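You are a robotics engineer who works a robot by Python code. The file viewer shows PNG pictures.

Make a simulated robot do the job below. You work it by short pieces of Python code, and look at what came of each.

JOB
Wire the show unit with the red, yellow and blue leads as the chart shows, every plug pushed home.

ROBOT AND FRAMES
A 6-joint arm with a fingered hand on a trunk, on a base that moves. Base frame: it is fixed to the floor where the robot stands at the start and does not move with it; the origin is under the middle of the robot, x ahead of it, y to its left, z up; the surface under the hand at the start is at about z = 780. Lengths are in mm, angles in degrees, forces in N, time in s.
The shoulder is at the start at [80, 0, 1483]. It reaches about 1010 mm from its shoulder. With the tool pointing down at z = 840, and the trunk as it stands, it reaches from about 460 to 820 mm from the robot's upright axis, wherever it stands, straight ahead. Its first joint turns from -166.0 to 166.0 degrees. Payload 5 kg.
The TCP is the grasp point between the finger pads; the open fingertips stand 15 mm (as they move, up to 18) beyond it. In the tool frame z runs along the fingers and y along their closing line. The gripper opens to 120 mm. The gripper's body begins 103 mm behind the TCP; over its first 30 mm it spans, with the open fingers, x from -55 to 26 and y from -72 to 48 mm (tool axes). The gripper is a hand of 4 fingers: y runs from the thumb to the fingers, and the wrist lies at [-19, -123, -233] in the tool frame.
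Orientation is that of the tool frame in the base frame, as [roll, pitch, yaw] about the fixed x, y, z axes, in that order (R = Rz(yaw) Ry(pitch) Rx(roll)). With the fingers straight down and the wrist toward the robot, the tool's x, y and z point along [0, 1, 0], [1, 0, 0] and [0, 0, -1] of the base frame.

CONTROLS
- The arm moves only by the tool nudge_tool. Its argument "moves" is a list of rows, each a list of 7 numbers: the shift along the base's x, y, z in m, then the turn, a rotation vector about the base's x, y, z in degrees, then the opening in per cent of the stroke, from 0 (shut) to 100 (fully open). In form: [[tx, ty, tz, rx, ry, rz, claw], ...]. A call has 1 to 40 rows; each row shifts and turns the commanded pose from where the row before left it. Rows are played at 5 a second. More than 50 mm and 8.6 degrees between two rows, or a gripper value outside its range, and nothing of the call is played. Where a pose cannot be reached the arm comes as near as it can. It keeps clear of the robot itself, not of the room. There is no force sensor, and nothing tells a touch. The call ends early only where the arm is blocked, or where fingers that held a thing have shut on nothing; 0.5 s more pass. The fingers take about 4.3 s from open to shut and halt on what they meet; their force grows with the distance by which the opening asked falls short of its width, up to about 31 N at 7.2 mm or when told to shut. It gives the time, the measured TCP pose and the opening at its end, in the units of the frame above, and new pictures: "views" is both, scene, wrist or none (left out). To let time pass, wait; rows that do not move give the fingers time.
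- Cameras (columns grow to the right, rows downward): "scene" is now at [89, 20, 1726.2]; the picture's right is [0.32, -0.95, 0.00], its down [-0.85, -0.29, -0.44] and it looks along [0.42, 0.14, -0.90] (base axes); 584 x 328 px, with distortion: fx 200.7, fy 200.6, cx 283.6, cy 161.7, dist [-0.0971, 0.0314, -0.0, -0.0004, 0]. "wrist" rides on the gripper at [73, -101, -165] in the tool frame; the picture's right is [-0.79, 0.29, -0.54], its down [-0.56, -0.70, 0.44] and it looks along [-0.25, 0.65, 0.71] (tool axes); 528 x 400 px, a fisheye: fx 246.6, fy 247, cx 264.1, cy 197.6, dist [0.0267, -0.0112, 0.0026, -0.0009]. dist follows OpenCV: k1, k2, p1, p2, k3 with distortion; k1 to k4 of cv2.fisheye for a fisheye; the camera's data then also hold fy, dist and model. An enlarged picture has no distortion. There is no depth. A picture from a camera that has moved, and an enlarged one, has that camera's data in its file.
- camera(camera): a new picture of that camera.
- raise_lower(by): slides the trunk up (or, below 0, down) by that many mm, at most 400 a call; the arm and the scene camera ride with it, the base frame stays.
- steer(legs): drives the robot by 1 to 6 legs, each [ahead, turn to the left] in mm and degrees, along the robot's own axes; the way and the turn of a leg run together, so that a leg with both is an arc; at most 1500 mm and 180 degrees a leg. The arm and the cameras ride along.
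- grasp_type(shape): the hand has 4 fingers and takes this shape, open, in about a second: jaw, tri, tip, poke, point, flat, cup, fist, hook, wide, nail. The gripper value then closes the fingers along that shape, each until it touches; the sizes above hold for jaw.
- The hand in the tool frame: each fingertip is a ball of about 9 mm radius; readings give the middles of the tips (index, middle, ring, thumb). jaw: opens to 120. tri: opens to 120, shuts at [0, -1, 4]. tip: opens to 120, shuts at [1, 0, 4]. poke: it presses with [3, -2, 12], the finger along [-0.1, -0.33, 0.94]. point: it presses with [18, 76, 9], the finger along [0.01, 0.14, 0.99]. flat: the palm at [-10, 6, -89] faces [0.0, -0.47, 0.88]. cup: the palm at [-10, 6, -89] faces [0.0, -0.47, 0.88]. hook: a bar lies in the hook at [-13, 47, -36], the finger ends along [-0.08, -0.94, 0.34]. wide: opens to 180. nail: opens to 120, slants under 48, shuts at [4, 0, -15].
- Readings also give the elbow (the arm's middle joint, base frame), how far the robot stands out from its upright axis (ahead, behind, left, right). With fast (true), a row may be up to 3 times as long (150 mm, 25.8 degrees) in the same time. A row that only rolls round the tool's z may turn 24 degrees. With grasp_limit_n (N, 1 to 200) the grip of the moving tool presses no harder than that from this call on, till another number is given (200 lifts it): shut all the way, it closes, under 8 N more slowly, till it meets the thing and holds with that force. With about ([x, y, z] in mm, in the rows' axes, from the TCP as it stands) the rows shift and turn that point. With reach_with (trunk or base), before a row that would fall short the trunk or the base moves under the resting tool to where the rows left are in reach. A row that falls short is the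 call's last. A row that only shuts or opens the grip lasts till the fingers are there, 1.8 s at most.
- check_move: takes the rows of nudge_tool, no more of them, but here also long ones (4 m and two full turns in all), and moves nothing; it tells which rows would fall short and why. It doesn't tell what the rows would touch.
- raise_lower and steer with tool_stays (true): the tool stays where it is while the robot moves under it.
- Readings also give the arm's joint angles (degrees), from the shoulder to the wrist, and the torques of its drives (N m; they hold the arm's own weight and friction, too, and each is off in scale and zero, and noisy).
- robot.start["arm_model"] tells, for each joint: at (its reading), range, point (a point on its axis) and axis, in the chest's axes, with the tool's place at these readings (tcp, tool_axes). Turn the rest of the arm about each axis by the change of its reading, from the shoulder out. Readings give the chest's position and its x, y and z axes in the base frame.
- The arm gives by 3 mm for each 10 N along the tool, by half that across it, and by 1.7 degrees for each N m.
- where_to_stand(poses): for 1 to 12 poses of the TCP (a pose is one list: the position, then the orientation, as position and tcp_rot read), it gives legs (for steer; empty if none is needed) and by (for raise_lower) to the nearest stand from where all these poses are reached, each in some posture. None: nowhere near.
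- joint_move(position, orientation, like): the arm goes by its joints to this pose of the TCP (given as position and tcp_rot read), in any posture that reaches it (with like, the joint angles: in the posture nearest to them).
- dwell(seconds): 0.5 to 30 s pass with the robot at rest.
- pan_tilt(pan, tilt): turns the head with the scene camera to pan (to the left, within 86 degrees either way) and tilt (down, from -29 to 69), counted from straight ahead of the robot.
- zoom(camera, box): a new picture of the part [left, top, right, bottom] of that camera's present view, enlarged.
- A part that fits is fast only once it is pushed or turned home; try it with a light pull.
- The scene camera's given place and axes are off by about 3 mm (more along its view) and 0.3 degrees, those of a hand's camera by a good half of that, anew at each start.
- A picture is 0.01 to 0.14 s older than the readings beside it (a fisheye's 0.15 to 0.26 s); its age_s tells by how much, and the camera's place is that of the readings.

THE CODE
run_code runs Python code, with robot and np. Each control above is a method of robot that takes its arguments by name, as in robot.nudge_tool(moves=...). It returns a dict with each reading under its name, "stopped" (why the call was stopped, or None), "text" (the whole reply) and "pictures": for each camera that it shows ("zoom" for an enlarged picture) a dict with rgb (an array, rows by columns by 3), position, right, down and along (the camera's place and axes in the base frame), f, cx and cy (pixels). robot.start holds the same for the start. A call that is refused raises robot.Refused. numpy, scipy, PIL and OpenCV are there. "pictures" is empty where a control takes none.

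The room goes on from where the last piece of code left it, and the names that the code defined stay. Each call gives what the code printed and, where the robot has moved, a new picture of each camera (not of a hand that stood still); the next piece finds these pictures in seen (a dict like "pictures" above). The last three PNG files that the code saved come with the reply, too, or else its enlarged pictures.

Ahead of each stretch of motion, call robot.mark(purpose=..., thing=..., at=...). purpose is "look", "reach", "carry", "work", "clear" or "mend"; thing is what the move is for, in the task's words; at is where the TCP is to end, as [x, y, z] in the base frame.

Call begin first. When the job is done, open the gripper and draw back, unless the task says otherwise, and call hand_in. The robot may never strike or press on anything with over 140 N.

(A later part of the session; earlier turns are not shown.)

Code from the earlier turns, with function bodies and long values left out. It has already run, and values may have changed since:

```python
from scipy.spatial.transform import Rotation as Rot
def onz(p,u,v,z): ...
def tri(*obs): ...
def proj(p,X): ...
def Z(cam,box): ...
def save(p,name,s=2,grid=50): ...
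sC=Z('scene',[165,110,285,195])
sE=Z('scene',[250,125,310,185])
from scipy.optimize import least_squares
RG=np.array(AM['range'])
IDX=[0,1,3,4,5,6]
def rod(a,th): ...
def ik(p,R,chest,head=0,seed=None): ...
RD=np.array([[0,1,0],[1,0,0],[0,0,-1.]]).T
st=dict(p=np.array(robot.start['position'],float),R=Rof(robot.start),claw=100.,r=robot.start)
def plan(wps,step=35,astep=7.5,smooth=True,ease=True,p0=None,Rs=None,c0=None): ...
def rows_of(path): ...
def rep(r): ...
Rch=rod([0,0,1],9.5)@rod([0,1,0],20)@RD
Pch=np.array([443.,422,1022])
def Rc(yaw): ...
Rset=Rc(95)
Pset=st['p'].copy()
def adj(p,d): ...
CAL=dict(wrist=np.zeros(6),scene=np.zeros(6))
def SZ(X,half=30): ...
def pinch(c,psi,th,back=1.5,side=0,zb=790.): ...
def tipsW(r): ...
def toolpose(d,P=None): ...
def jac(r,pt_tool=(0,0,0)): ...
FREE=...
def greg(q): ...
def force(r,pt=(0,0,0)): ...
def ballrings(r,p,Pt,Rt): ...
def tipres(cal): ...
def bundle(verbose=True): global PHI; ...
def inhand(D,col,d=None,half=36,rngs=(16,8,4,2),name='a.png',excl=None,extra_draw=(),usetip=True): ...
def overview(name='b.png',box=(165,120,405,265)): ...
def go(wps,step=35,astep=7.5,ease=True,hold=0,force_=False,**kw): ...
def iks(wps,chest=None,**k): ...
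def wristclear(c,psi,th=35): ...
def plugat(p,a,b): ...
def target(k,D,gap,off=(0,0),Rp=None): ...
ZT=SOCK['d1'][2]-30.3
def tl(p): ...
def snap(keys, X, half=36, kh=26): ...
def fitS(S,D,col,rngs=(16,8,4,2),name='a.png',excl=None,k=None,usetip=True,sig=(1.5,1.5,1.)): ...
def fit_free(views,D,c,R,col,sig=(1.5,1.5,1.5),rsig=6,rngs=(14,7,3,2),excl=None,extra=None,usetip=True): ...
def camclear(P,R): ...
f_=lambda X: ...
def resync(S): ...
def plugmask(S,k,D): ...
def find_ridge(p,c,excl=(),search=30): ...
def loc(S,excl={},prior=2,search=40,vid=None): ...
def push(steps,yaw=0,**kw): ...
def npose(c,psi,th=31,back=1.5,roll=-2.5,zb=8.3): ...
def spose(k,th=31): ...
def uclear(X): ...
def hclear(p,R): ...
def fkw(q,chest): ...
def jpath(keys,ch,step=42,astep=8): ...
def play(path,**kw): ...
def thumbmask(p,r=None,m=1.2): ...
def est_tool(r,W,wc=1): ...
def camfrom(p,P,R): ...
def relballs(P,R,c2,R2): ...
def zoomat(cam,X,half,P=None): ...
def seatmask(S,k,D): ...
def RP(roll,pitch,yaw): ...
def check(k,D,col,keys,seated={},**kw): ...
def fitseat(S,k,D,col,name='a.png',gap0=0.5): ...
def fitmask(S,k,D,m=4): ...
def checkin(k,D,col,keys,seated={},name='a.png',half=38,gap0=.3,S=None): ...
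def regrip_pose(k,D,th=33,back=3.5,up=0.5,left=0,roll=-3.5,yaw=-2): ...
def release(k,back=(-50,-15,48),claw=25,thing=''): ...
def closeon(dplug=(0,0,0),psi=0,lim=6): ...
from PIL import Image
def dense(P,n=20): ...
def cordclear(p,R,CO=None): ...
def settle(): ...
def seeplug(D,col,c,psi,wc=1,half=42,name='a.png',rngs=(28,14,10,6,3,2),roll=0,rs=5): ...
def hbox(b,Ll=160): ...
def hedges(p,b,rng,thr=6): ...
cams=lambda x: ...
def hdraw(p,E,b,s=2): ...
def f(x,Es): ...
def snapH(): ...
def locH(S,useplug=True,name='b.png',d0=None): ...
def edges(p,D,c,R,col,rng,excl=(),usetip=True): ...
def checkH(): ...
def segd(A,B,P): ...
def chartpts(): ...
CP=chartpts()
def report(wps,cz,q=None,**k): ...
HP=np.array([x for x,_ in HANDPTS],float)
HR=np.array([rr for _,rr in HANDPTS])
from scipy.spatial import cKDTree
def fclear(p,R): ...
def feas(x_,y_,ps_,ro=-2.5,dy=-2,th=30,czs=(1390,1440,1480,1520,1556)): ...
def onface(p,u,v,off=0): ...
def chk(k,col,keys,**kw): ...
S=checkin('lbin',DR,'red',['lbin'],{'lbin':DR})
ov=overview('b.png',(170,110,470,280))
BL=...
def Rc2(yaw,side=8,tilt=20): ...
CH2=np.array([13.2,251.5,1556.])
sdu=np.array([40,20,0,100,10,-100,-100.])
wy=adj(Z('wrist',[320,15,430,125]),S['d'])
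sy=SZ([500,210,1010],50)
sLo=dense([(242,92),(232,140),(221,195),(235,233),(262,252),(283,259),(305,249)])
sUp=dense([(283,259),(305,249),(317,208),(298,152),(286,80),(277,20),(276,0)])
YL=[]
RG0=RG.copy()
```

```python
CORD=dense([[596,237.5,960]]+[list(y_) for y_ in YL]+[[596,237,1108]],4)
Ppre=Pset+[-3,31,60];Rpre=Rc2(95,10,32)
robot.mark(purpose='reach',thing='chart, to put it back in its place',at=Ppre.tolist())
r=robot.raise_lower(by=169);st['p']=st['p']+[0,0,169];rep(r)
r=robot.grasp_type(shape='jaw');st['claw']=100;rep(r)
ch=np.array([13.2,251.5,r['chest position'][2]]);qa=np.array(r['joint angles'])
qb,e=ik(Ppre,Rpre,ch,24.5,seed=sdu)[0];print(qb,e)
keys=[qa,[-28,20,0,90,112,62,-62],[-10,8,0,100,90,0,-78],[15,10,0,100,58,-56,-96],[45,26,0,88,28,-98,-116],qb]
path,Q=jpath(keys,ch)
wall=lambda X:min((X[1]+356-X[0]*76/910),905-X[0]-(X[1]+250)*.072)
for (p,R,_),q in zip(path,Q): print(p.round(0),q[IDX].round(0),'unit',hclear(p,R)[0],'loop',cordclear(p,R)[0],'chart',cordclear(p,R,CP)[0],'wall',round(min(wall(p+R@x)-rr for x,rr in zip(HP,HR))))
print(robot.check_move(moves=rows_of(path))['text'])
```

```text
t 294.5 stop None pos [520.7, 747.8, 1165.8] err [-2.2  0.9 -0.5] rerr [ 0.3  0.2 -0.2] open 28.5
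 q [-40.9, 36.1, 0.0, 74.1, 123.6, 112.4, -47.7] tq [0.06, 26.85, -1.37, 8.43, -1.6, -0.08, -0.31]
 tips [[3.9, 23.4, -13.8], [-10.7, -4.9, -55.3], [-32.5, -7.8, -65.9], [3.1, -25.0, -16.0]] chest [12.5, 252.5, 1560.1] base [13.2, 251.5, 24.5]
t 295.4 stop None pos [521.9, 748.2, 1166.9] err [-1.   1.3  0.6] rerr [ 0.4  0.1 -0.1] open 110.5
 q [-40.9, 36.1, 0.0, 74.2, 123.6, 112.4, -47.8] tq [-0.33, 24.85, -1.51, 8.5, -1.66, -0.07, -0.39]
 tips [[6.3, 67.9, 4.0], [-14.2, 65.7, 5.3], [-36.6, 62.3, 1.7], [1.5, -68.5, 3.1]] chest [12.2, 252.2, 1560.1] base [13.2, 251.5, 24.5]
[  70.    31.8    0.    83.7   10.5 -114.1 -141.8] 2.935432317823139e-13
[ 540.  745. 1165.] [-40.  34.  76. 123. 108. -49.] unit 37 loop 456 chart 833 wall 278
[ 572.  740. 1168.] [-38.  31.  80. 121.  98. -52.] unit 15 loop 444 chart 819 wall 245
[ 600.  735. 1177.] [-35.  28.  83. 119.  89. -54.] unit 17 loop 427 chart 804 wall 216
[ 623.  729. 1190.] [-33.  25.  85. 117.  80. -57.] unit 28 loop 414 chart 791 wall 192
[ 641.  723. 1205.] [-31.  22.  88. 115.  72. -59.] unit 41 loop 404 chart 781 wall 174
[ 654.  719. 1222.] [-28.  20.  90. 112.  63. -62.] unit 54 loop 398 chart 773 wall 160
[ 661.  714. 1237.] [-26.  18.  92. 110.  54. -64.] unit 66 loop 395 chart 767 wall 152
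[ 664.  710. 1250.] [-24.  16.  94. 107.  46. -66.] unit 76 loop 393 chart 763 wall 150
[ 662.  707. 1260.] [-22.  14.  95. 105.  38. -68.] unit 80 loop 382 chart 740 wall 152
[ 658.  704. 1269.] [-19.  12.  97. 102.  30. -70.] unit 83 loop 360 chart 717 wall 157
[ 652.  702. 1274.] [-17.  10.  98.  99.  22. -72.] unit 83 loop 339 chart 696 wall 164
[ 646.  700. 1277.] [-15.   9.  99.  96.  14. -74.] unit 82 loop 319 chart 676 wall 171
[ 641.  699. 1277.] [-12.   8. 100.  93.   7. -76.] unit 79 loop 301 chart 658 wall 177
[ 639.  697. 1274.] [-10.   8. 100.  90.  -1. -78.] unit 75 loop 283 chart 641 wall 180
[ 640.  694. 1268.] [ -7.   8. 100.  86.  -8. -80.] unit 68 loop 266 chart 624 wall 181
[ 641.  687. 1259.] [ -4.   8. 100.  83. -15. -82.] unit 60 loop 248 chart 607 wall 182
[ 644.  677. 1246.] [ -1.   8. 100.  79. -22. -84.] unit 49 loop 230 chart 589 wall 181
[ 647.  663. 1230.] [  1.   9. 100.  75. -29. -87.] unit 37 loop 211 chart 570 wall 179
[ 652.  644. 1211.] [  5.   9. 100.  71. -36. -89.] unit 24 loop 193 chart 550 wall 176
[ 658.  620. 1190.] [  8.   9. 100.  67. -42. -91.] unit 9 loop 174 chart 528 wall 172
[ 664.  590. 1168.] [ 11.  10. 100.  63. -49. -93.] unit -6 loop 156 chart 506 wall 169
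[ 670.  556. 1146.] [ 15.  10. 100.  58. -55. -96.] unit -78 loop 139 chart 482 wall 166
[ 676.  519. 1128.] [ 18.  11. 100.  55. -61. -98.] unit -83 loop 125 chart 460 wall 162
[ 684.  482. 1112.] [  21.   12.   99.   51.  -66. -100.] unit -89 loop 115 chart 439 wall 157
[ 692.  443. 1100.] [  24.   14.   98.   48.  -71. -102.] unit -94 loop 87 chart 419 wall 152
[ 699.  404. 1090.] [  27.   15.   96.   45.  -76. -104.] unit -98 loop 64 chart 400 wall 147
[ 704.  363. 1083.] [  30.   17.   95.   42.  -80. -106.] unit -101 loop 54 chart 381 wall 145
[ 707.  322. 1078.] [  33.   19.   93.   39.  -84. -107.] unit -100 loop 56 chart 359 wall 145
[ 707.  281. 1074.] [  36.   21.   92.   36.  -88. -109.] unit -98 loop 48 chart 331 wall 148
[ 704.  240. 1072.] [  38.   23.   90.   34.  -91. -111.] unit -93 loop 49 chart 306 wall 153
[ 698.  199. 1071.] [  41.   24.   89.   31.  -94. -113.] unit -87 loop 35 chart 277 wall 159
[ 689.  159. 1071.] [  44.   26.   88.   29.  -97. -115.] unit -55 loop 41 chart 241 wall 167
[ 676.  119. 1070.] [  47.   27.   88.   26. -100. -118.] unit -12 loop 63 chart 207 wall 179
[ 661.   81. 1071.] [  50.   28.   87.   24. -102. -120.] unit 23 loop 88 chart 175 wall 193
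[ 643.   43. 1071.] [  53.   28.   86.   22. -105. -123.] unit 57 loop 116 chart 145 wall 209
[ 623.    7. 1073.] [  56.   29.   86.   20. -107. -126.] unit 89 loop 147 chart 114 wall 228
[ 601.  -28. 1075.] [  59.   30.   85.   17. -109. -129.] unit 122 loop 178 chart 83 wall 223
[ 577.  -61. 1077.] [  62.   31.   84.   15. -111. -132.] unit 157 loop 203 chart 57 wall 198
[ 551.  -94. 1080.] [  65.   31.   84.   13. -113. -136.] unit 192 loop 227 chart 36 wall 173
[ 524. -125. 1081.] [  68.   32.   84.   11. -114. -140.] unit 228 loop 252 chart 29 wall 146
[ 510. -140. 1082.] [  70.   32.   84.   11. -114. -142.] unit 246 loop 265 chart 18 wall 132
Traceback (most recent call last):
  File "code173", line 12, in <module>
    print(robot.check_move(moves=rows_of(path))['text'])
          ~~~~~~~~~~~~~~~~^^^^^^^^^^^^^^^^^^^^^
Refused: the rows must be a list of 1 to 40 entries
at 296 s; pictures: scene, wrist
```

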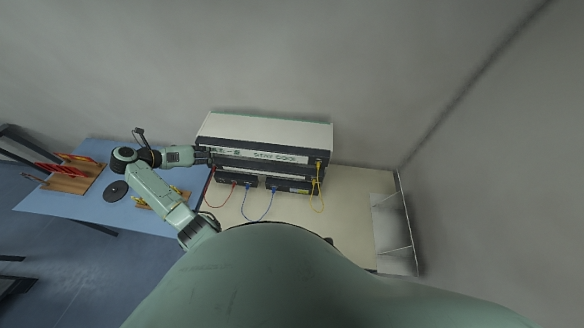

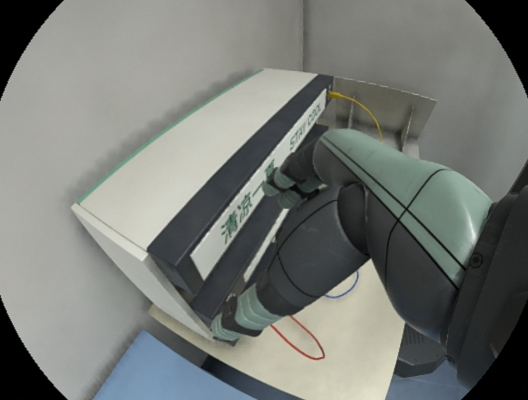

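```python
keys=[qa,[-29,19,0,99,112,60,-62],[-10,6,0,115,88,0,-79],[17,11,0,121,57,-53,-97],[49,25,0,106,28,-93,-119],qb]
path,Q=jpath(keys,ch,step=46,astep=8.3);path=[(p,R,float(max(36,100-5*(i+1)))) for i,(p,R,_) in enumerate(path)]
print(len(path))
for (p,R,cl),q in zip(path,Q): print(p.round(0),q[IDX].round(0),'unit',min(hclear(p,R)[0],round(min(uclear(p+R@[x_,s_*(cl*.6+10),5]) for s_ in(1,-1) for x_ in (8,-36))-12)),'loop',cordclear(p,R)[0],'chart',cordclear(p,R,CP)[0],'wall',round(min(wall(p+R@x)-rr for x,rr in zip(HP,HR))))
print(robot.check_move(moves=rows_of(path)[:40])['text'])
```

```text
41
[ 537.  749. 1170.] [-40.  34.  77. 123. 108. -49.] unit 25 loop 460 chart 837 wall 281
[ 564.  750. 1182.] [-38.  31.  81. 122. 100. -51.] unit 12 loop 455 chart 830 wall 252
[ 588.  747. 1202.] [-37.  28.  86. 120.  91. -54.] unit 14 loop 444 chart 819 wall 227
[ 608.  742. 1226.] [-35.  25.  90. 118.  82. -56.] unit 32 loop 434 chart 809 wall 206
[ 623.  735. 1253.] [-32.  23.  94. 116.  74. -58.] unit 50 loop 426 chart 800 wall 190
[ 633.  727. 1280.] [-30.  20.  97. 113.  65. -61.] unit 73 loop 421 chart 793 wall 180
[ 638.  719. 1307.] [-28.  18. 100. 111.  57. -63.] unit 96 loop 420 chart 787 wall 176
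[ 638.  710. 1329.] [-26.  16. 103. 108.  48. -65.] unit 116 loop 419 chart 778 wall 177
[ 634.  700. 1348.] [-24.  13. 105. 106.  41. -67.] unit 134 loop 409 chart 754 wall 182
[ 627.  692. 1363.] [-21.  11. 108. 103.  33. -69.] unit 150 loop 387 chart 730 wall 190
[ 619.  684. 1375.] [-19.   9. 110.  99.  25. -72.] unit 165 loop 367 chart 709 wall 200
[ 611.  678. 1385.] [-16.   8. 111.  96.  18. -74.] unit 178 loop 349 chart 688 wall 211
[ 603.  672. 1392.] [-14.   7. 113.  93.  11. -76.] unit 188 loop 332 chart 670 wall 220
[ 597.  668. 1398.] [-11.   6. 114.  90.   4. -78.] unit 192 loop 317 chart 653 wall 228
[ 595.  663. 1403.] [ -9.   6. 116.  86.  -3. -80.] unit 190 loop 305 chart 639 wall 232
[ 595.  656. 1406.] [ -6.   6. 117.  83. -10. -82.] unit 189 loop 293 chart 624 wall 234
[ 598.  648. 1406.] [ -3.   7. 118.  79. -17. -84.] unit 189 loop 283 chart 610 wall 231
[ 604.  636. 1403.] [  0.   7. 118.  76. -23. -86.] unit 190 loop 273 chart 596 wall 225
[ 612.  622. 1397.] [  3.   8. 119.  72. -29. -88.] unit 192 loop 264 chart 581 wall 217
[ 623.  604. 1389.] [  7.   8. 120.  68. -35. -90.] unit 183 loop 256 chart 566 wall 207
[ 637.  581. 1377.] [ 10.   9. 121.  65. -41. -92.] unit 172 loop 249 chart 551 wall 195
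[ 651.  553. 1363.] [ 13.  10. 121.  61. -47. -95.] unit 162 loop 243 chart 535 wall 183
[ 667.  520. 1348.] [ 17.  11. 121.  57. -53. -97.] unit 154 loop 229 chart 518 wall 171
[ 683.  482. 1330.] [ 21.  12. 121.  53. -58. -99.] unit 148 loop 201 chart 500 wall 159
[ 699.  442. 1314.] [  24.   13.  120.   50.  -63. -102.] unit 139 loop 179 chart 483 wall 147
[ 712.  401. 1299.] [  27.   15.  119.   47.  -68. -104.] unit 126 loop 164 chart 466 wall 135
[ 723.  358. 1284.] [  31.   16.  117.   44.  -72. -106.] unit 115 loop 157 chart 435 wall 127
[ 730.  315. 1271.] [  34.   18.  116.   41.  -75. -108.] unit 101 loop 158 chart 406 wall 122
[ 734.  272. 1257.] [  37.   19.  114.   39.  -79. -110.] unit 85 loop 166 chart 379 wall 120
[ 735.  228. 1245.] [  40.   21.  112.   36.  -83. -112.] unit 70 loop 161 chart 354 wall 122
[ 731.  184. 1232.] [  43.   22.  110.   33.  -86. -114.] unit 55 loop 148 chart 328 wall 128
[ 723.  140. 1220.] [  46.   24.  108.   31.  -89. -116.] unit 46 loop 138 chart 290 wall 138
[ 711.   98. 1206.] [  48.   25.  106.   28.  -92. -119.] unit 50 loop 138 chart 250 wall 153
[ 695.   58. 1192.] [  51.   26.  104.   26.  -96. -121.] unit 65 loop 146 chart 212 wall 172
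[ 675.   19. 1177.] [  54.   27.  102.   24.  -99. -124.] unit 93 loop 164 chart 177 wall 195
[ 652.  -18. 1163.] [  57.   28.   99.   21. -102. -127.] unit 121 loop 187 chart 144 wall 219
[ 625.  -51. 1147.] [  60.   29.   97.   19. -105. -129.] unit 149 loop 211 chart 114 wall 216
[ 595.  -82. 1131.] [  63.   30.   93.   16. -108. -133.] unit 176 loop 233 chart 87 wall 187
[ 563. -109. 1113.] [  66.   31.   90.   14. -111. -136.] unit 203 loop 250 chart 57 wall 162
[ 528. -131. 1093.] [  69.   31.   86.   12. -113. -140.] unit 232 loop 261 chart 30 wall 141
[ 510. -140. 1082.] [  70.   32.   84.   11. -114. -142.] unit 246 loop 265 chart 18 wall 132
every row is in reach
fingertips at the last pose, as now bent (base frame): [[516.0, -76.0, 1050.0], [538.0, -73.0, 1054.0], [558.0, -67.0, 1061.0], [529.0, -189.0, 1131.0]]
at 298 s; pictures: scene, wrist
```

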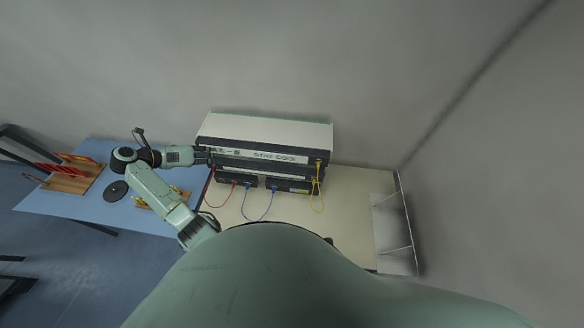

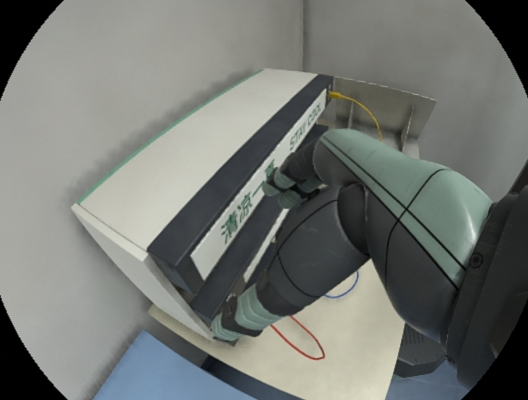

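```python
keys=[qa,[-38,29,0,91,121,96,-52],[-28,18,0,104,111,57,-63],[-10,6,0,115,88,0,-79],[17,11,0,121,57,-53,-97],[49,25,0,107,28,-93,-119],qb]
path,Q=jpath(keys,ch,step=46,astep=8.3);path=[(p,R,float(max(36,100-5*(i+1)))) for i,(p,R,_) in enumerate(path)]
cl_=[min(hclear(p,R)[0],round(min(uclear(p+R@[x_,s_*(cl*.6+10),5]) for s_ in(1,-1) for x_ in (8,-36))-12)) for p,R,cl in path];print(len(path),cl_)
n=min(40,len(path)-2);print(path[n-1][0],cordclear(path[n-1][0],path[n-1][1],CP))
if min(cl_)>=25:
    r=play(path[:n]);r=settle()
    ov=overview('b.png',(330,150,470,290))
```

```text
42 [38, 37, 39, 62, 82, 99, 118, 136, 150, 162, 172, 181, 190, 192, 192, 189, 188, 189, 190, 190, 180, 170, 160, 153, 147, 138, 126, 116, 102, 87, 73, 59, 54, 57, 72, 99, 127, 154, 179, 205, 233, 246]
[ 561.9 -110.9 1114.8] (57, 0)
t 309.5 stop None pos [560.2, -108.0, 1114.1] err [-1.7  2.9 -0.7] rerr [-0.1  0.1 -0.2] open 42.8
 q [65.7, 30.3, 0.0, 90.8, 13.3, -110.4, -136.4] tq [0.63, 23.51, -1.46, 9.12, 0.53, 0.38, -0.23]
 tips [[7.8, 30.5, 4.9], [-13.8, 31.1, 5.7], [-36.2, 31.2, -0.1], [0.5, -31.9, 3.7]] chest [12.7, 252.7, 1560.1] base [13.2, 251.5, 24.5]
t 310.0 stop None pos [561.9, -109.0, 1114.8] err [ 0.   1.9 -0. ] rerr [-0.3  0.  -0.2] open 42.8
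 q [65.7, 30.3, 0.0, 90.8, 13.2, -110.3, -136.3] tq [0.69, 23.15, -1.69, 8.3, 0.47, 0.39, -0.3]
 tips [[7.8, 30.5, 4.9], [-13.8, 31.1, 5.7], [-36.2, 31.2, -0.1], [0.5, -31.9, 3.7]] chest [12.5, 252.0, 1560.1] base [13.2, 251.5, 24.5]
at 310 s; pictures: scene, wrist, b.png
```

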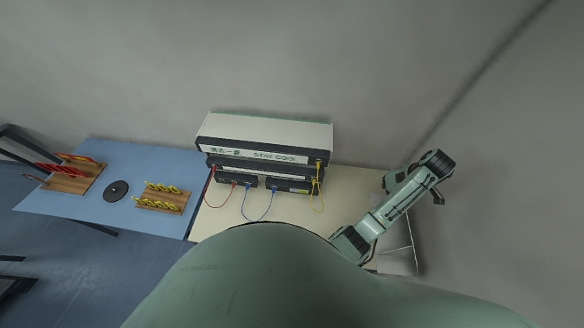

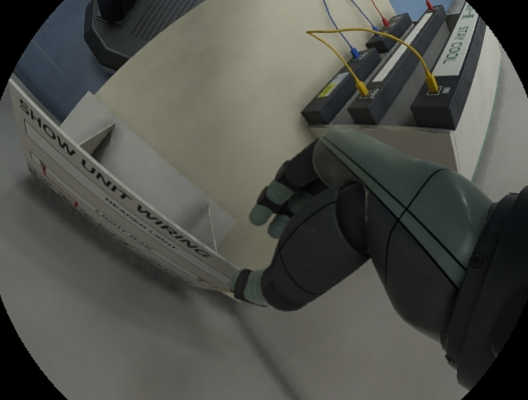

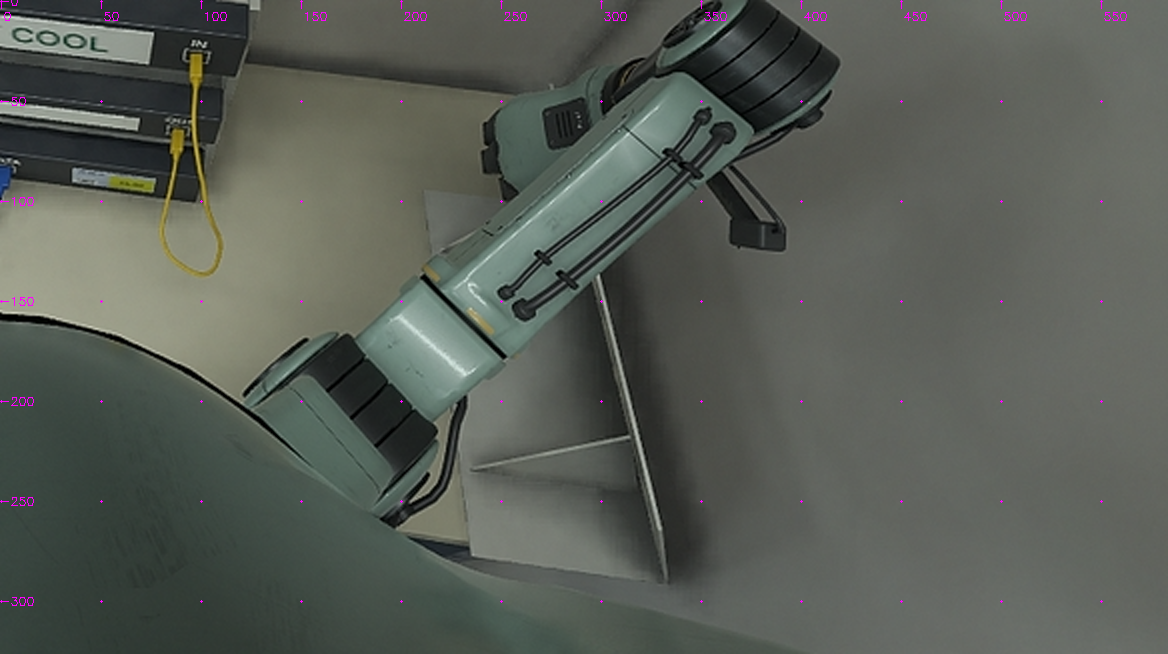

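```python
W=adj(robot.camera(camera='wrist')['pictures']['wrist'],CAL['wrist'])
A_=tri((ov,331,265),(W,14,77));print(A_)
print(tri((ov,235.5,277),(W,90,92)),tri((ov,212.5,95),(W,236,222),(wy,46,453)))
for z in (1050,1056): print(z,onz(ov,298,138,z),onz(ov,331,265,z),onz(W,230,265,z),onz(W,120,177,z))
print(onz(wy,89,214,1056),onz(wy,89,214,1053))
wz=adj(Z('wrist',[0,55,60,115]),CAL['wrist']);save(wz,'a.png');sz=SZ([295,-166,1050],14);save(sz,'b.png')
```

```text
(array([ 296.4, -170.3, 1045.5]), array([4.3, 4.3]))
(array([ 294.3, -130.6,  779.8]), array([2.5, 2.5])) (array([710.3, -95.4, 783.7]), array([1.2, 0.8, 0.7]))
1050 [ 499.5 -150.4 1050. ] [ 294.2 -172.2 1050. ] [ 597.4 -144.4 1050. ] [ 447.7 -152.1 1050. ]
1056 [ 496.4 -147.  1056. ] [ 292.7 -168.7 1056. ] [ 593.3 -143.6 1056. ] [ 447.4 -151.1 1056. ]
[ 694.6  -60.2 1056. ] [ 701.1  -83.9 1053. ]
at 310 s; pictures: a.png, b.png
```

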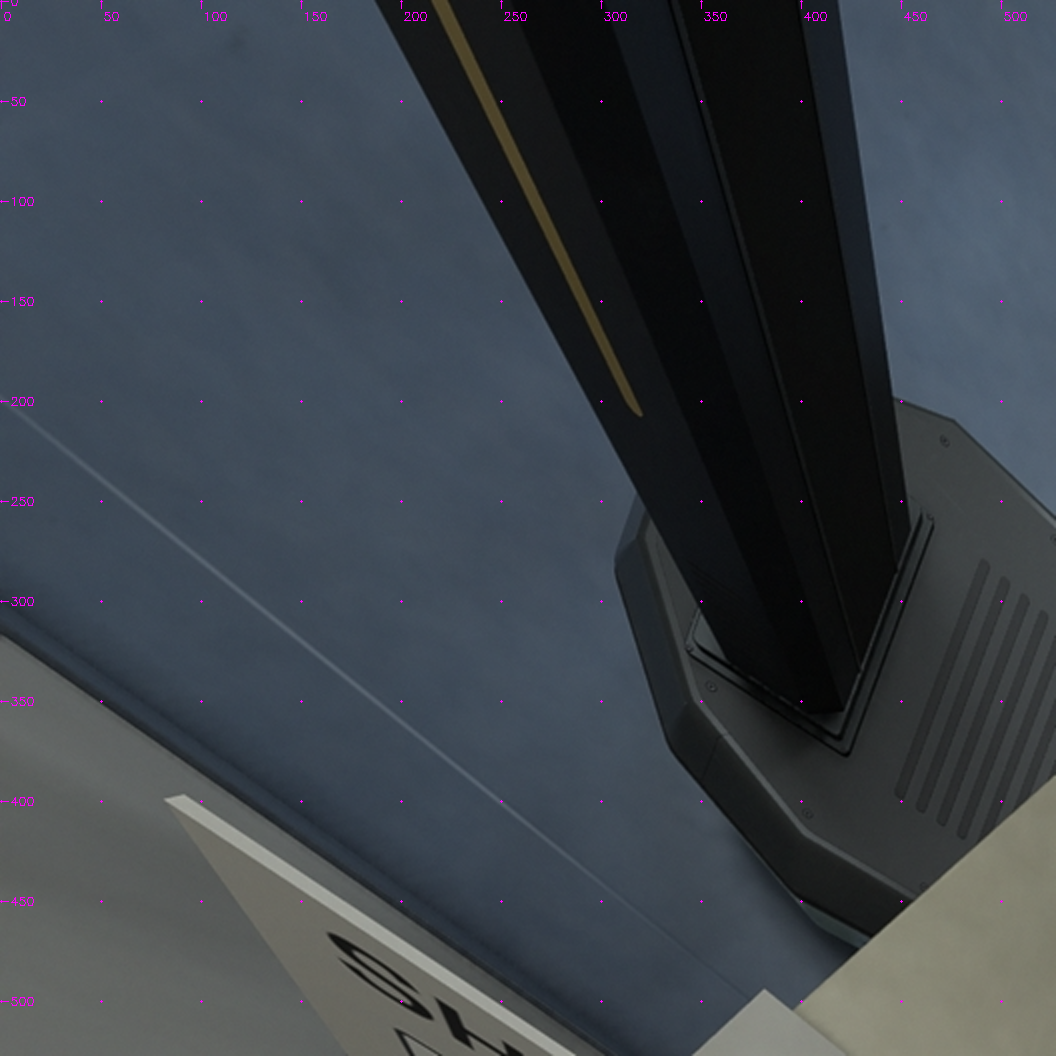

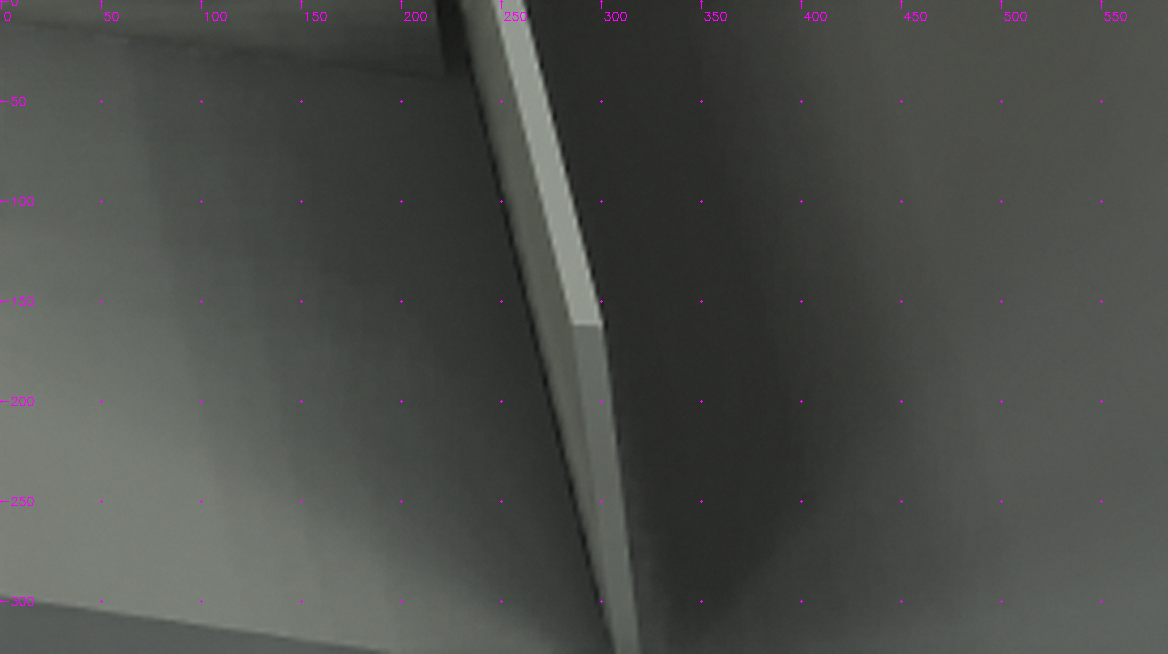

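```python
A_=tri((sz,293.5,162),(wz,87,398.5));print(A_)
print([(z,onz(wy,89,214,z)) for z in (1050,1047,1045)])
# original pose from first pictures
print([k for k in robot.start['pictures']]);S00=adj(robot.start['pictures']['scene'],CAL['scene'])
for nm in ('sC','sD','sE','sF','sG','sH','s1a','s2a'):
    p=globals()[nm];print(nm,np.round(p['position']),round(p['f']))
ims=[globals()[nm]['rgb'] for nm in ('S0','sC','sD','sE','sF','sG','sH','s1a','s2a')]
M=np.zeros((3*328,3*584,3),np.uint8)
for i,im in enumerate(ims): M[i//3*328:i//3*328+im.shape[0],i%3*584:i%3*584+im.shape[1]]=im[:328,:584]
Image.fromarray(M).save('a.png')
```

```text
(array([ 295.2, -172.2, 1045.1]), array([1.1, 1.1]))
[(1050, array([ 707.5, -107.6, 1050. ])), (1047, array([ 713.9, -131.3, 1047. ])), (1045, array([ 718.2, -147.1, 1045. ]))]
['scene', 'wrist']
sC [  89.   20. 1726.] 745
sD [  89.   20. 1726.] 754
sE [  89.   20. 1726.] 1088
sF [  89.   20. 1726.] 2846
sG [  89.   20. 1726.] 338
sH [  89.   20. 1726.] 359
s1a [  89.   20. 1726.] 522
s2a [  89.   20. 1726.] 522
at 310 s; pictures: a.png
```

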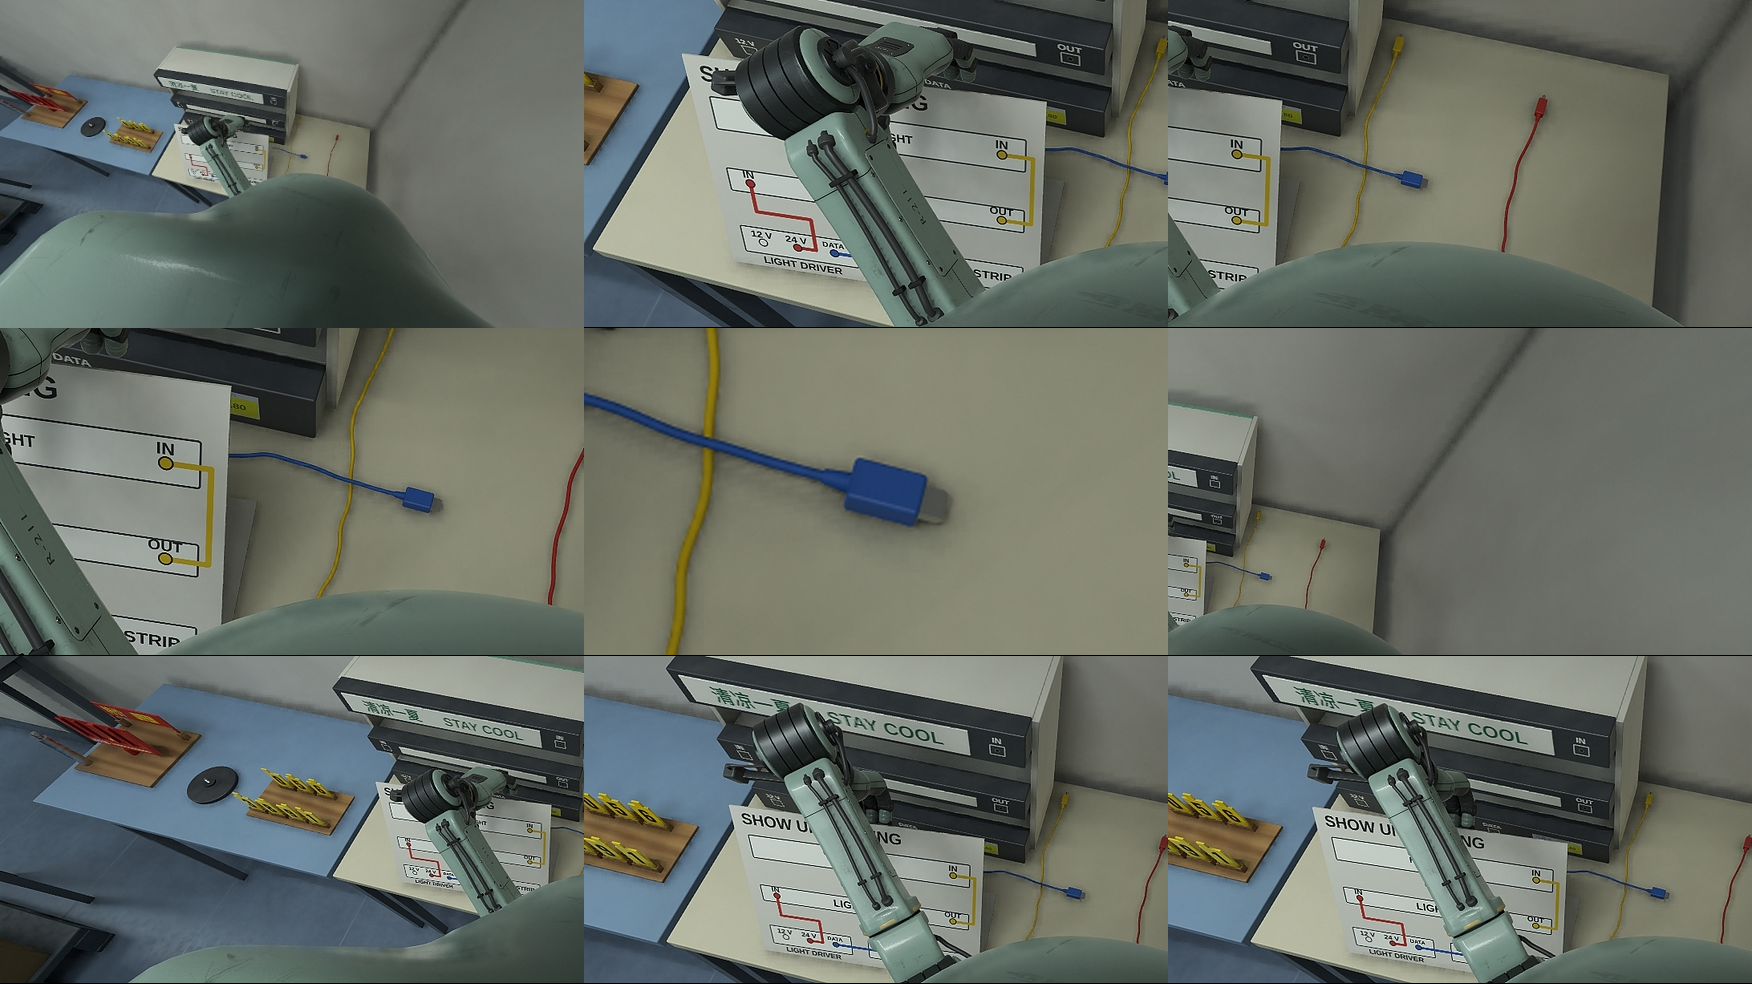

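```python
s0=adj(sC,CAL['scene']);TL0,TR0,BL0=onz(s0,98,53,1046),onz(s0,463,101,1046),onz(s0,153,262,784);RR0=onz(adj(sE,CAL['scene']),256,171,787)
print(TL0,TR0,BL0,RR0,np.linalg.norm(TL0-TR0),(TL0+TR0)/2,np.degrees(np.arctan2(*(TR0-TL0)[:2]*[1,-1])))
Pc=np.array([504.,-170,1015.]);Rcg=Rc2(95,8,23)
wps=[(Pc+[14,38,72],Rc2(94,11,33),36),(Pc+[-2,27,52],Rc2(95,9,30),36,22),(Pc,Rcg,30,18)]
iks(wps)
robot.mark(purpose='reach',thing='chart, to put it back in its place',at=Pc.tolist())
r=go(wps);r=settle();FREE.append((r['joint angles'],r['joint torques']))
```

```text
[ 433.6  635.9 1046. ] [ 503.6  220.2 1046. ] [283.8 606.9 784. ] [542.6 227.2 787. ] 421.47706430854726 [ 468.6  428.  1046. ] 9.572076432573079
[[ 554. -115. 1110.   66.   31.   89.   13. -111. -137.    0.]
 [ 537. -123. 1099.   67.   31.   87.   12. -112. -139.    0.]
 [ 516. -133. 1084.   69.   31.   84.   11. -113. -140.    0.]
 [ 505. -141. 1071.   71.   32.   81.   11. -113. -142.    0.]
 [ 502. -148. 1057.   72.   33.   77.   12. -112. -143.    0.]
 [ 503. -155. 1043.   72.   35.   72.   13. -110. -144.    0.]
 [ 503. -162. 1029.   73.   37.   66.   13. -108. -145.    0.]
 [ 504. -167. 1020.   74.   38.   62.   14. -107. -145.    0.]
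 [ 504. -170. 1015.   74.   39.   59.   14. -106. -146.    0.]]
t 312.2 stop None pos [501.9, -170.3, 1016.7] err [-2.1 -0.3  1.7] rerr [ 0.1  0.2 -0.2] open 35.4
 q [74.2, 38.6, 0.0, 60.0, 13.9, -106.2, -145.4] tq [0.99, 25.84, -1.97, 8.95, 0.74, -0.34, -0.3]
 tips [[7.4, 26.3, 5.4], [-14.2, 26.9, 5.3], [-34.7, 28.6, -0.5], [-0.6, -27.6, 4.7]] chest [13.2, 251.5, 1559.7] base [13.2, 251.5, 24.5]
t 312.7 stop None pos [502.0, -170.3, 1017.0] err [-2.  -0.3  2. ] rerr [-0.1  0.1 -0.3] open 35.4
 q [74.2, 38.6, 0.0, 60.2, 13.9, -106.2, -145.4] tq [-0.02, 26.0, -1.47, 8.93, 0.65, -0.32, -0.31]
 tips [[7.4, 26.3, 5.4], [-14.2, 26.9, 5.3], [-34.7, 28.6, -0.5], [-0.6, -27.6, 4.7]] chest [13.1, 251.5, 1559.7] base [13.2, 251.5, 24.5]
at 313 s; pictures: scene, wrist
```

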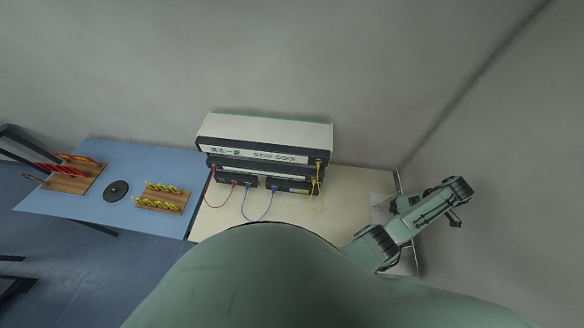

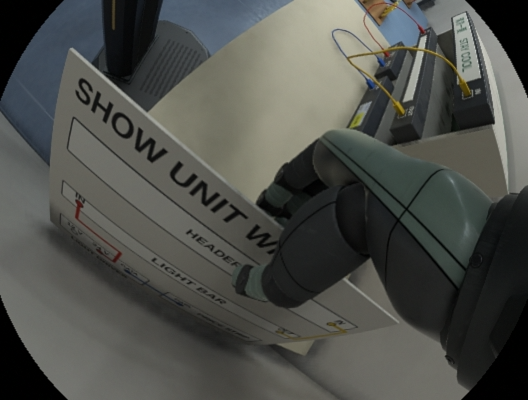

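```python
r=robot.nudge_tool(moves=[[0,0,0,0,0,0,0]],grasp_limit_n=15);st['claw']=0;rep(r);print(force(r))
robot.mark(purpose='carry',thing='chart back to its place',at=[425,435,1015])
wps=[(Pc+[1,-12,8],None,None,10),(Pc+[2,-20,20],None,None,10),(Pc+[1,-14,42],None,None,12)]
print([round(min(wall(p+R@x)-rr for x,rr in zip(HP,HR))) for p,R,_ in plan(wps)])
r=go(wps);r=settle();print(force(r))
ov=overview('b.png',(330,150,470,290))
```

```text
t 314.8 stop None pos [502.1, -170.3, 1016.5] err [-1.9 -0.3  1.5] rerr [-0.1  0.1 -0.1] open 0.0
 q [74.1, 38.6, 0.0, 60.1, 13.8, -106.2, -145.5] tq [0.13, 27.7, -1.17, 9.02, 0.57, -0.35, -0.24]
 tips [[7.4, 5.8, 4.3], [-13.4, 5.9, 4.8], [-35.0, 5.5, 1.2], [0.3, -11.0, 3.3]] chest [13.2, 251.5, 1559.7] base [13.2, 251.5, 24.5]
(array([ 0.3, -0.1, -2. ]), array([2.7]), [-0.29, 1.6, 0.2, -0.04, -0.08, 0.04], np.float64(0.74))
[63, 57, 51, 46, 49, 51, 52]
t 316.7 stop None pos [501.3, -182.8, 1057.8] err [-3.7  1.2  0.8] rerr [-0.1  0.  -0.1] open 0.0
 q [75.0, 41.2, 0.0, 62.4, 14.3, -111.2, -144.9] tq [0.42, 29.1, -1.92, 9.5, 0.67, -0.23, -0.26]
 tips [[6.8, 5.3, 4.5], [-14.6, 5.1, 4.4], [-35.3, 3.0, 0.0], [1.7, -10.9, 2.7]] chest [13.5, 251.2, 1559.7] base [13.2, 251.5, 24.5]
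t 317.2 stop None pos [501.3, -182.9, 1057.9] err [-3.7  1.1  0.9] rerr [-0.1  0.  -0.1] open 0.0
 q [75.0, 41.2, 0.0, 62.4, 14.3, -111.2, -144.9] tq [0.08, 28.74, -1.79, 9.65, 0.61, -0.2, -0.24]
 tips [[6.8, 5.3, 4.5], [-14.6, 5.1, 4.4], [-35.3, 3.0, 0.0], [1.7, -10.9, 2.7]] chest [13.5, 251.2, 1559.7] base [13.2, 251.5, 24.5]
(array([-0.1,  0.2, -2.8]), array([1.7]), [-0.34, 1.93, 0.91, 0.01, 0.07, 0.04], np.float64(0.74))
at 317 s; pictures: scene, wrist, b.png
```

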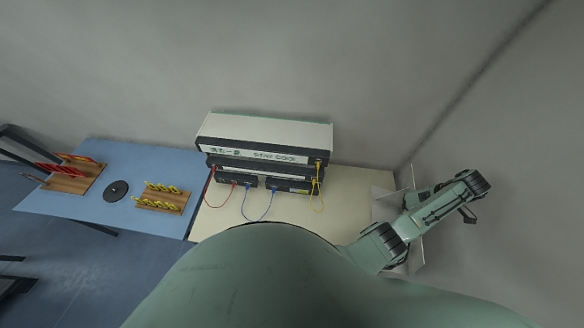

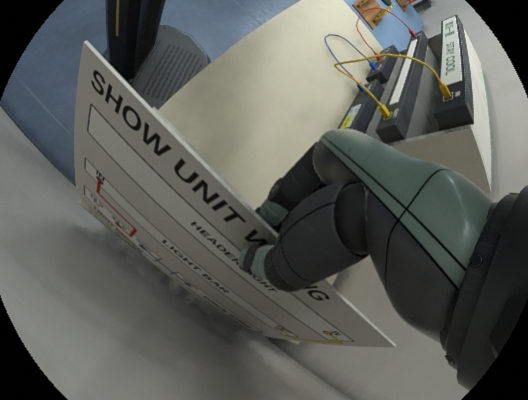

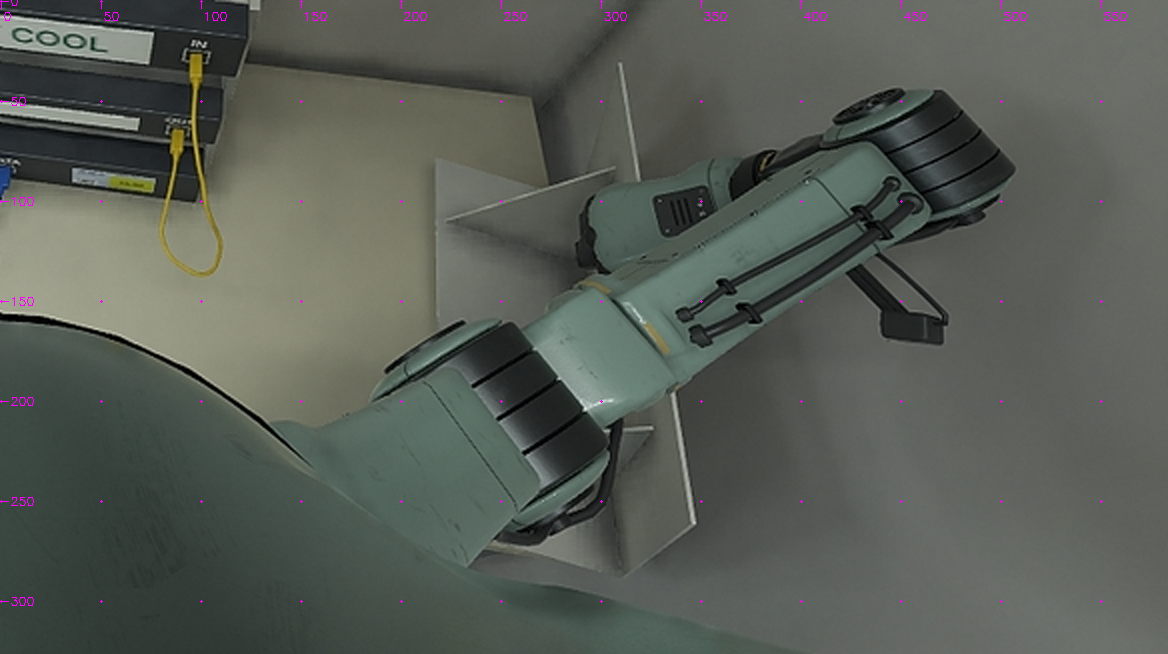

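```python
CM=dict(TL=[0,210.7,0],TR=[0,-210.7,0],BL=[-154,210.7,-262],BR=[-154,-210.7,-262],RL=[39,210.7,-260],RR=[39,-210.7,-260])
def fitchart(obs,p0,yaw0):
    f=lambda x:np.concatenate([proj(p,x[:3]+Rot.from_euler('xyz',x[3:],degrees=True).as_matrix()@CM[k])[0]-uv for p,k,uv in obs])
    s=least_squares(f,np.r_[p0,0,-5,yaw0]);Rm=Rot.from_euler('xyz',s.x[3:],degrees=True).as_matrix()
    print('top',s.x[:3],'rpy',s.x[3:],'res',np.abs(s.fun).max().round(1),{k:(s.x[:3]+Rm@v).round(0).tolist() for k,v in CM.items()});return s.x[:3],Rm
W=adj(robot.camera(camera='wrist')['pictures']['wrist'],CAL['wrist'])
pc,Rm=fitchart([(ov,'TR',(310,31)),(ov,'TL',(347,261)),(ov,'BL',(312,288)),(ov,'RR',(217,79)),(W,'TL',(84,41)),(W,'TR',(395,347)),(W,'BL',(78,203))],[500,-170,1090],95)
CHp,CHR=st['R'].T@(pc-st['p']),st['R'].T@Rm
pts=[[-154*t,y_,-262*t] for t in np.linspace(0,1,28) for y_ in np.linspace(-211,211,43)]+[[x_,y_,-262] for x_ in np.linspace(-154,39,12) for y_ in np.linspace(-211,211,22)]
pts+=[[-35+55*t,y_,-60-200*t] for t in np.linspace(0,1,25) for y_ in(-128,128)];CPTS=np.array(pts)
TF=cKDTree(np.vstack([CORD+[dx,0,0] for dx in range(0,140,15)]))
def creport(wps,**k):
    q=np.array(st['r']['joint angles'])
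    for p,R,_ in plan(wps,**k):
        q,e=ik(p,R,[13.2,251.5,1559.7],24.5,seed=q)[0];X=CPTS@(R@CHR).T+p+R@CHp
        print(p.round(0),q[IDX].round(0),round(e),'loop',round(TF.query(X)[0].min()),round(fclear(p,R)),'unit',round(min(uclear(x) for x in X[::7])),'wall',round(min(wall(x) for x in X)),'table',round(X[:,2].min()-ZT),'axis',round(np.linalg.norm(X[:,:2]-[13,251],axis=1).min()))
wE=[([497,-150,1058],Rc2(91,8,23)),([460,-85,1058],Rc2(66,8,22)),([415,10,1058],Rc2(35,8,22)),([388,130,1058],Rc2(14,8,22)),([382,300,1056],Rc2(9,8,22)),([345,425,1050],Rc2(12,8,22))]
creport(wE,step=30,astep=6)
```

```text
top [ 506.4 -176.2 1091. ] rpy [ -2.5 -10.2  90.3] res 7.8 {'TL': [296.0, -176.0, 1082.0], 'TR': [717.0, -177.0, 1100.0], 'BL': [308.0, -281.0, 797.0], 'BR': [729.0, -282.0, 815.0], 'RL': [307.0, -91.0, 833.0], 'RR': [728.0, -92.0, 851.0]}
[ 503. -174. 1057.] [  74.   40.   65.   15. -112. -143.] 0 loop 297 294 unit 270 wall 19 table 15 axis 440
[ 498. -154. 1058.] [  74.   37.   71.   15. -114. -139.] 0 loop 277 275 unit 257 wall 31 table 16 axis 419
[ 489. -137. 1058.] [  73.   33.   76.   16. -115. -132.] 0 loop 257 257 unit 253 wall 30 table 16 axis 396
[ 481. -122. 1058.] [  73.   31.   81.   17. -115. -126.] 1 loop 237 243 unit 242 wall 28 table 15 axis 378
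[ 472. -106. 1058.] [  73.   28.   86.   18. -115. -119.] 2 loop 217 228 unit 232 wall 27 table 15 axis 365
[ 463.  -91. 1058.] [  73.   25.   91.   18. -115. -112.] 2 loop 198 215 unit 223 wall 29 table 15 axis 357
[ 455.  -74. 1058.] [  72.   22.   95.   18. -115. -106.] 1 loop 180 200 unit 214 wall 33 table 15 axis 339
[ 446.  -56. 1058.] [  71.   19.  100.   18. -115.  -99.] 0 loop 162 185 unit 206 wall 41 table 15 axis 323
[ 438.  -38. 1058.] [  70.   17.  104.   17. -115.  -92.] 0 loop 146 171 unit 199 wall 50 table 15 axis 306
[ 429.  -20. 1058.] [  69.   14.  108.   17. -114.  -86.] 0 loop 132 158 unit 193 wall 63 table 15 axis 282
[ 421.   -2. 1058.] [  68.   11.  112.   16. -114.  -79.] 0 loop 115 145 unit 189 wall 77 table 15 axis 261
[ 413.   20. 1058.] [  67.    8.  116.   14. -113.  -72.] 0 loop 98 130 unit 182 wall 98 table 15 axis 246
[ 406.   49. 1058.] [  64.    5.  120.   12. -112.  -65.] 0 loop 84 108 unit 171 wall 128 table 15 axis 237
[ 400.   77. 1058.] [  60.    2.  124.   10. -112.  -58.] 0 loop 76 89 unit 162 wall 160 table 15 axis 238
[ 393.  106. 1058.] [  57.   -1.  127.    8. -111.  -50.] 0 loop 76 71 unit 156 wall 193 table 15 axis 247
[ 388.  135. 1058.] [  52.   -4.  130.    6. -110.  -43.] 0 loop 86 57 unit 152 wall 228 table 15 axis 260
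[ 387.  164. 1058.] [  47.   -6.  132.    4. -110.  -38.] 0 loop 95 46 unit 145 wall 259 table 14 axis 266
[ 386.  194. 1057.] [  42.   -7.  133.    2. -110.  -32.] 0 loop 94 47 unit 143 wall 289 table 14 axis 270
[ 385.  223. 1057.] [  36.   -9.  135.   -0. -109.  -27.] 0 loop 93 59 unit 143 wall 320 table 14 axis 274
[ 384.  252. 1057.] [  30.   -9.  135.   -2. -109.  -20.] 0 loop 82 70 unit 142 wall 351 table 13 axis 277
[ 383.  282. 1056.] [  23.  -10.  135.   -4. -110.  -14.] 0 loop 62 79 unit 141 wall 382 table 13 axis 278
[ 379.  311. 1055.] [  17.  -10.  135.   -6. -110.   -9.] 0 loop 51 96 unit 143 wall 389 table 12 axis 276
[ 370.  339. 1054.] [  11.  -11.  136.   -8. -110.   -4.] 0 loop 55 120 unit 147 wall 393 table 11 axis 271
[ 362.  367. 1053.] [   4.  -11.  136.   -9. -111.    1.] 0 loop 67 145 unit 152 wall 396 table 9 axis 266
[ 354.  395. 1051.] [  -2.  -10.  135.  -11. -111.    6.] 0 loop 88 172 unit 156 wall 400 table 8 axis 262
[ 348.  415. 1050.] [  -6.  -10.  134.  -12. -112.    9.] 0 loop 94 191 unit 159 wall 403 table 7 axis 259
[ 345.  425. 1050.] [  -8.   -9.  134.  -12. -112.   11.] 0 loop 94 201 unit 161 wall 404 table 7 axis 258
at 317 s; pictures: none, as the robot has not moved
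```

```python
wE=[([497,-148,1057.5],Rc2(91,8.3,24)),([460,-80,1057],Rc2(66,8.7,24)),([417,12,1058],Rc2(36,8,23)),([392,130,1058],Rc2(18,6.5,22)),([385,300,1056],Rc2(13,5.5,22)),([335,415,1048],Rc2(17,5.5,23))]
r=go(wE,step=28,astep=5.5);r=settle();print(force(r))
ov=overview('b.png',(190,140,370,250))
```

```text
t 323.4 stop None pos [332.4, 415.5, 1048.8] err [-2.6  0.5  0.8] rerr [-0.  -0.1 -0.2] open 0.0
 q [-5.1, -11.8, 0.0, 135.9, -8.1, -111.0, 6.4] tq [0.04, 6.76, -1.42, 9.85, 0.09, 0.69, -0.25]
 tips [[7.8, 6.5, 3.9], [-14.1, 4.8, 4.1], [-35.3, 3.0, 0.0], [-0.3, -11.6, 2.6]] chest [13.1, 251.9, 1559.7] base [13.2, 251.5, 24.5]
t 323.9 stop None pos [332.3, 416.0, 1048.8] err [-2.7  1.   0.8] rerr [-0.  -0.1 -0.2] open 0.0
 q [-5.2, -11.8, 0.0, 135.9, -8.0, -111.0, 6.5] tq [0.6, 7.75, -1.74, 10.05, 0.04, 0.73, -0.27]
 tips [[7.8, 6.5, 3.9], [-14.1, 4.8, 4.1], [-35.3, 3.0, 0.0], [-0.3, -11.6, 2.6]] chest [13.1, 252.0, 1559.7] base [13.2, 251.5, 24.5]
(array([ 0.3, -0.3, -4.3]), array([0.6]), [0.18, 1.39, 1.29, 0.08, 0.03, 0.01], np.float64(0.74))
at 324 s; pictures: scene, wrist, b.png
```

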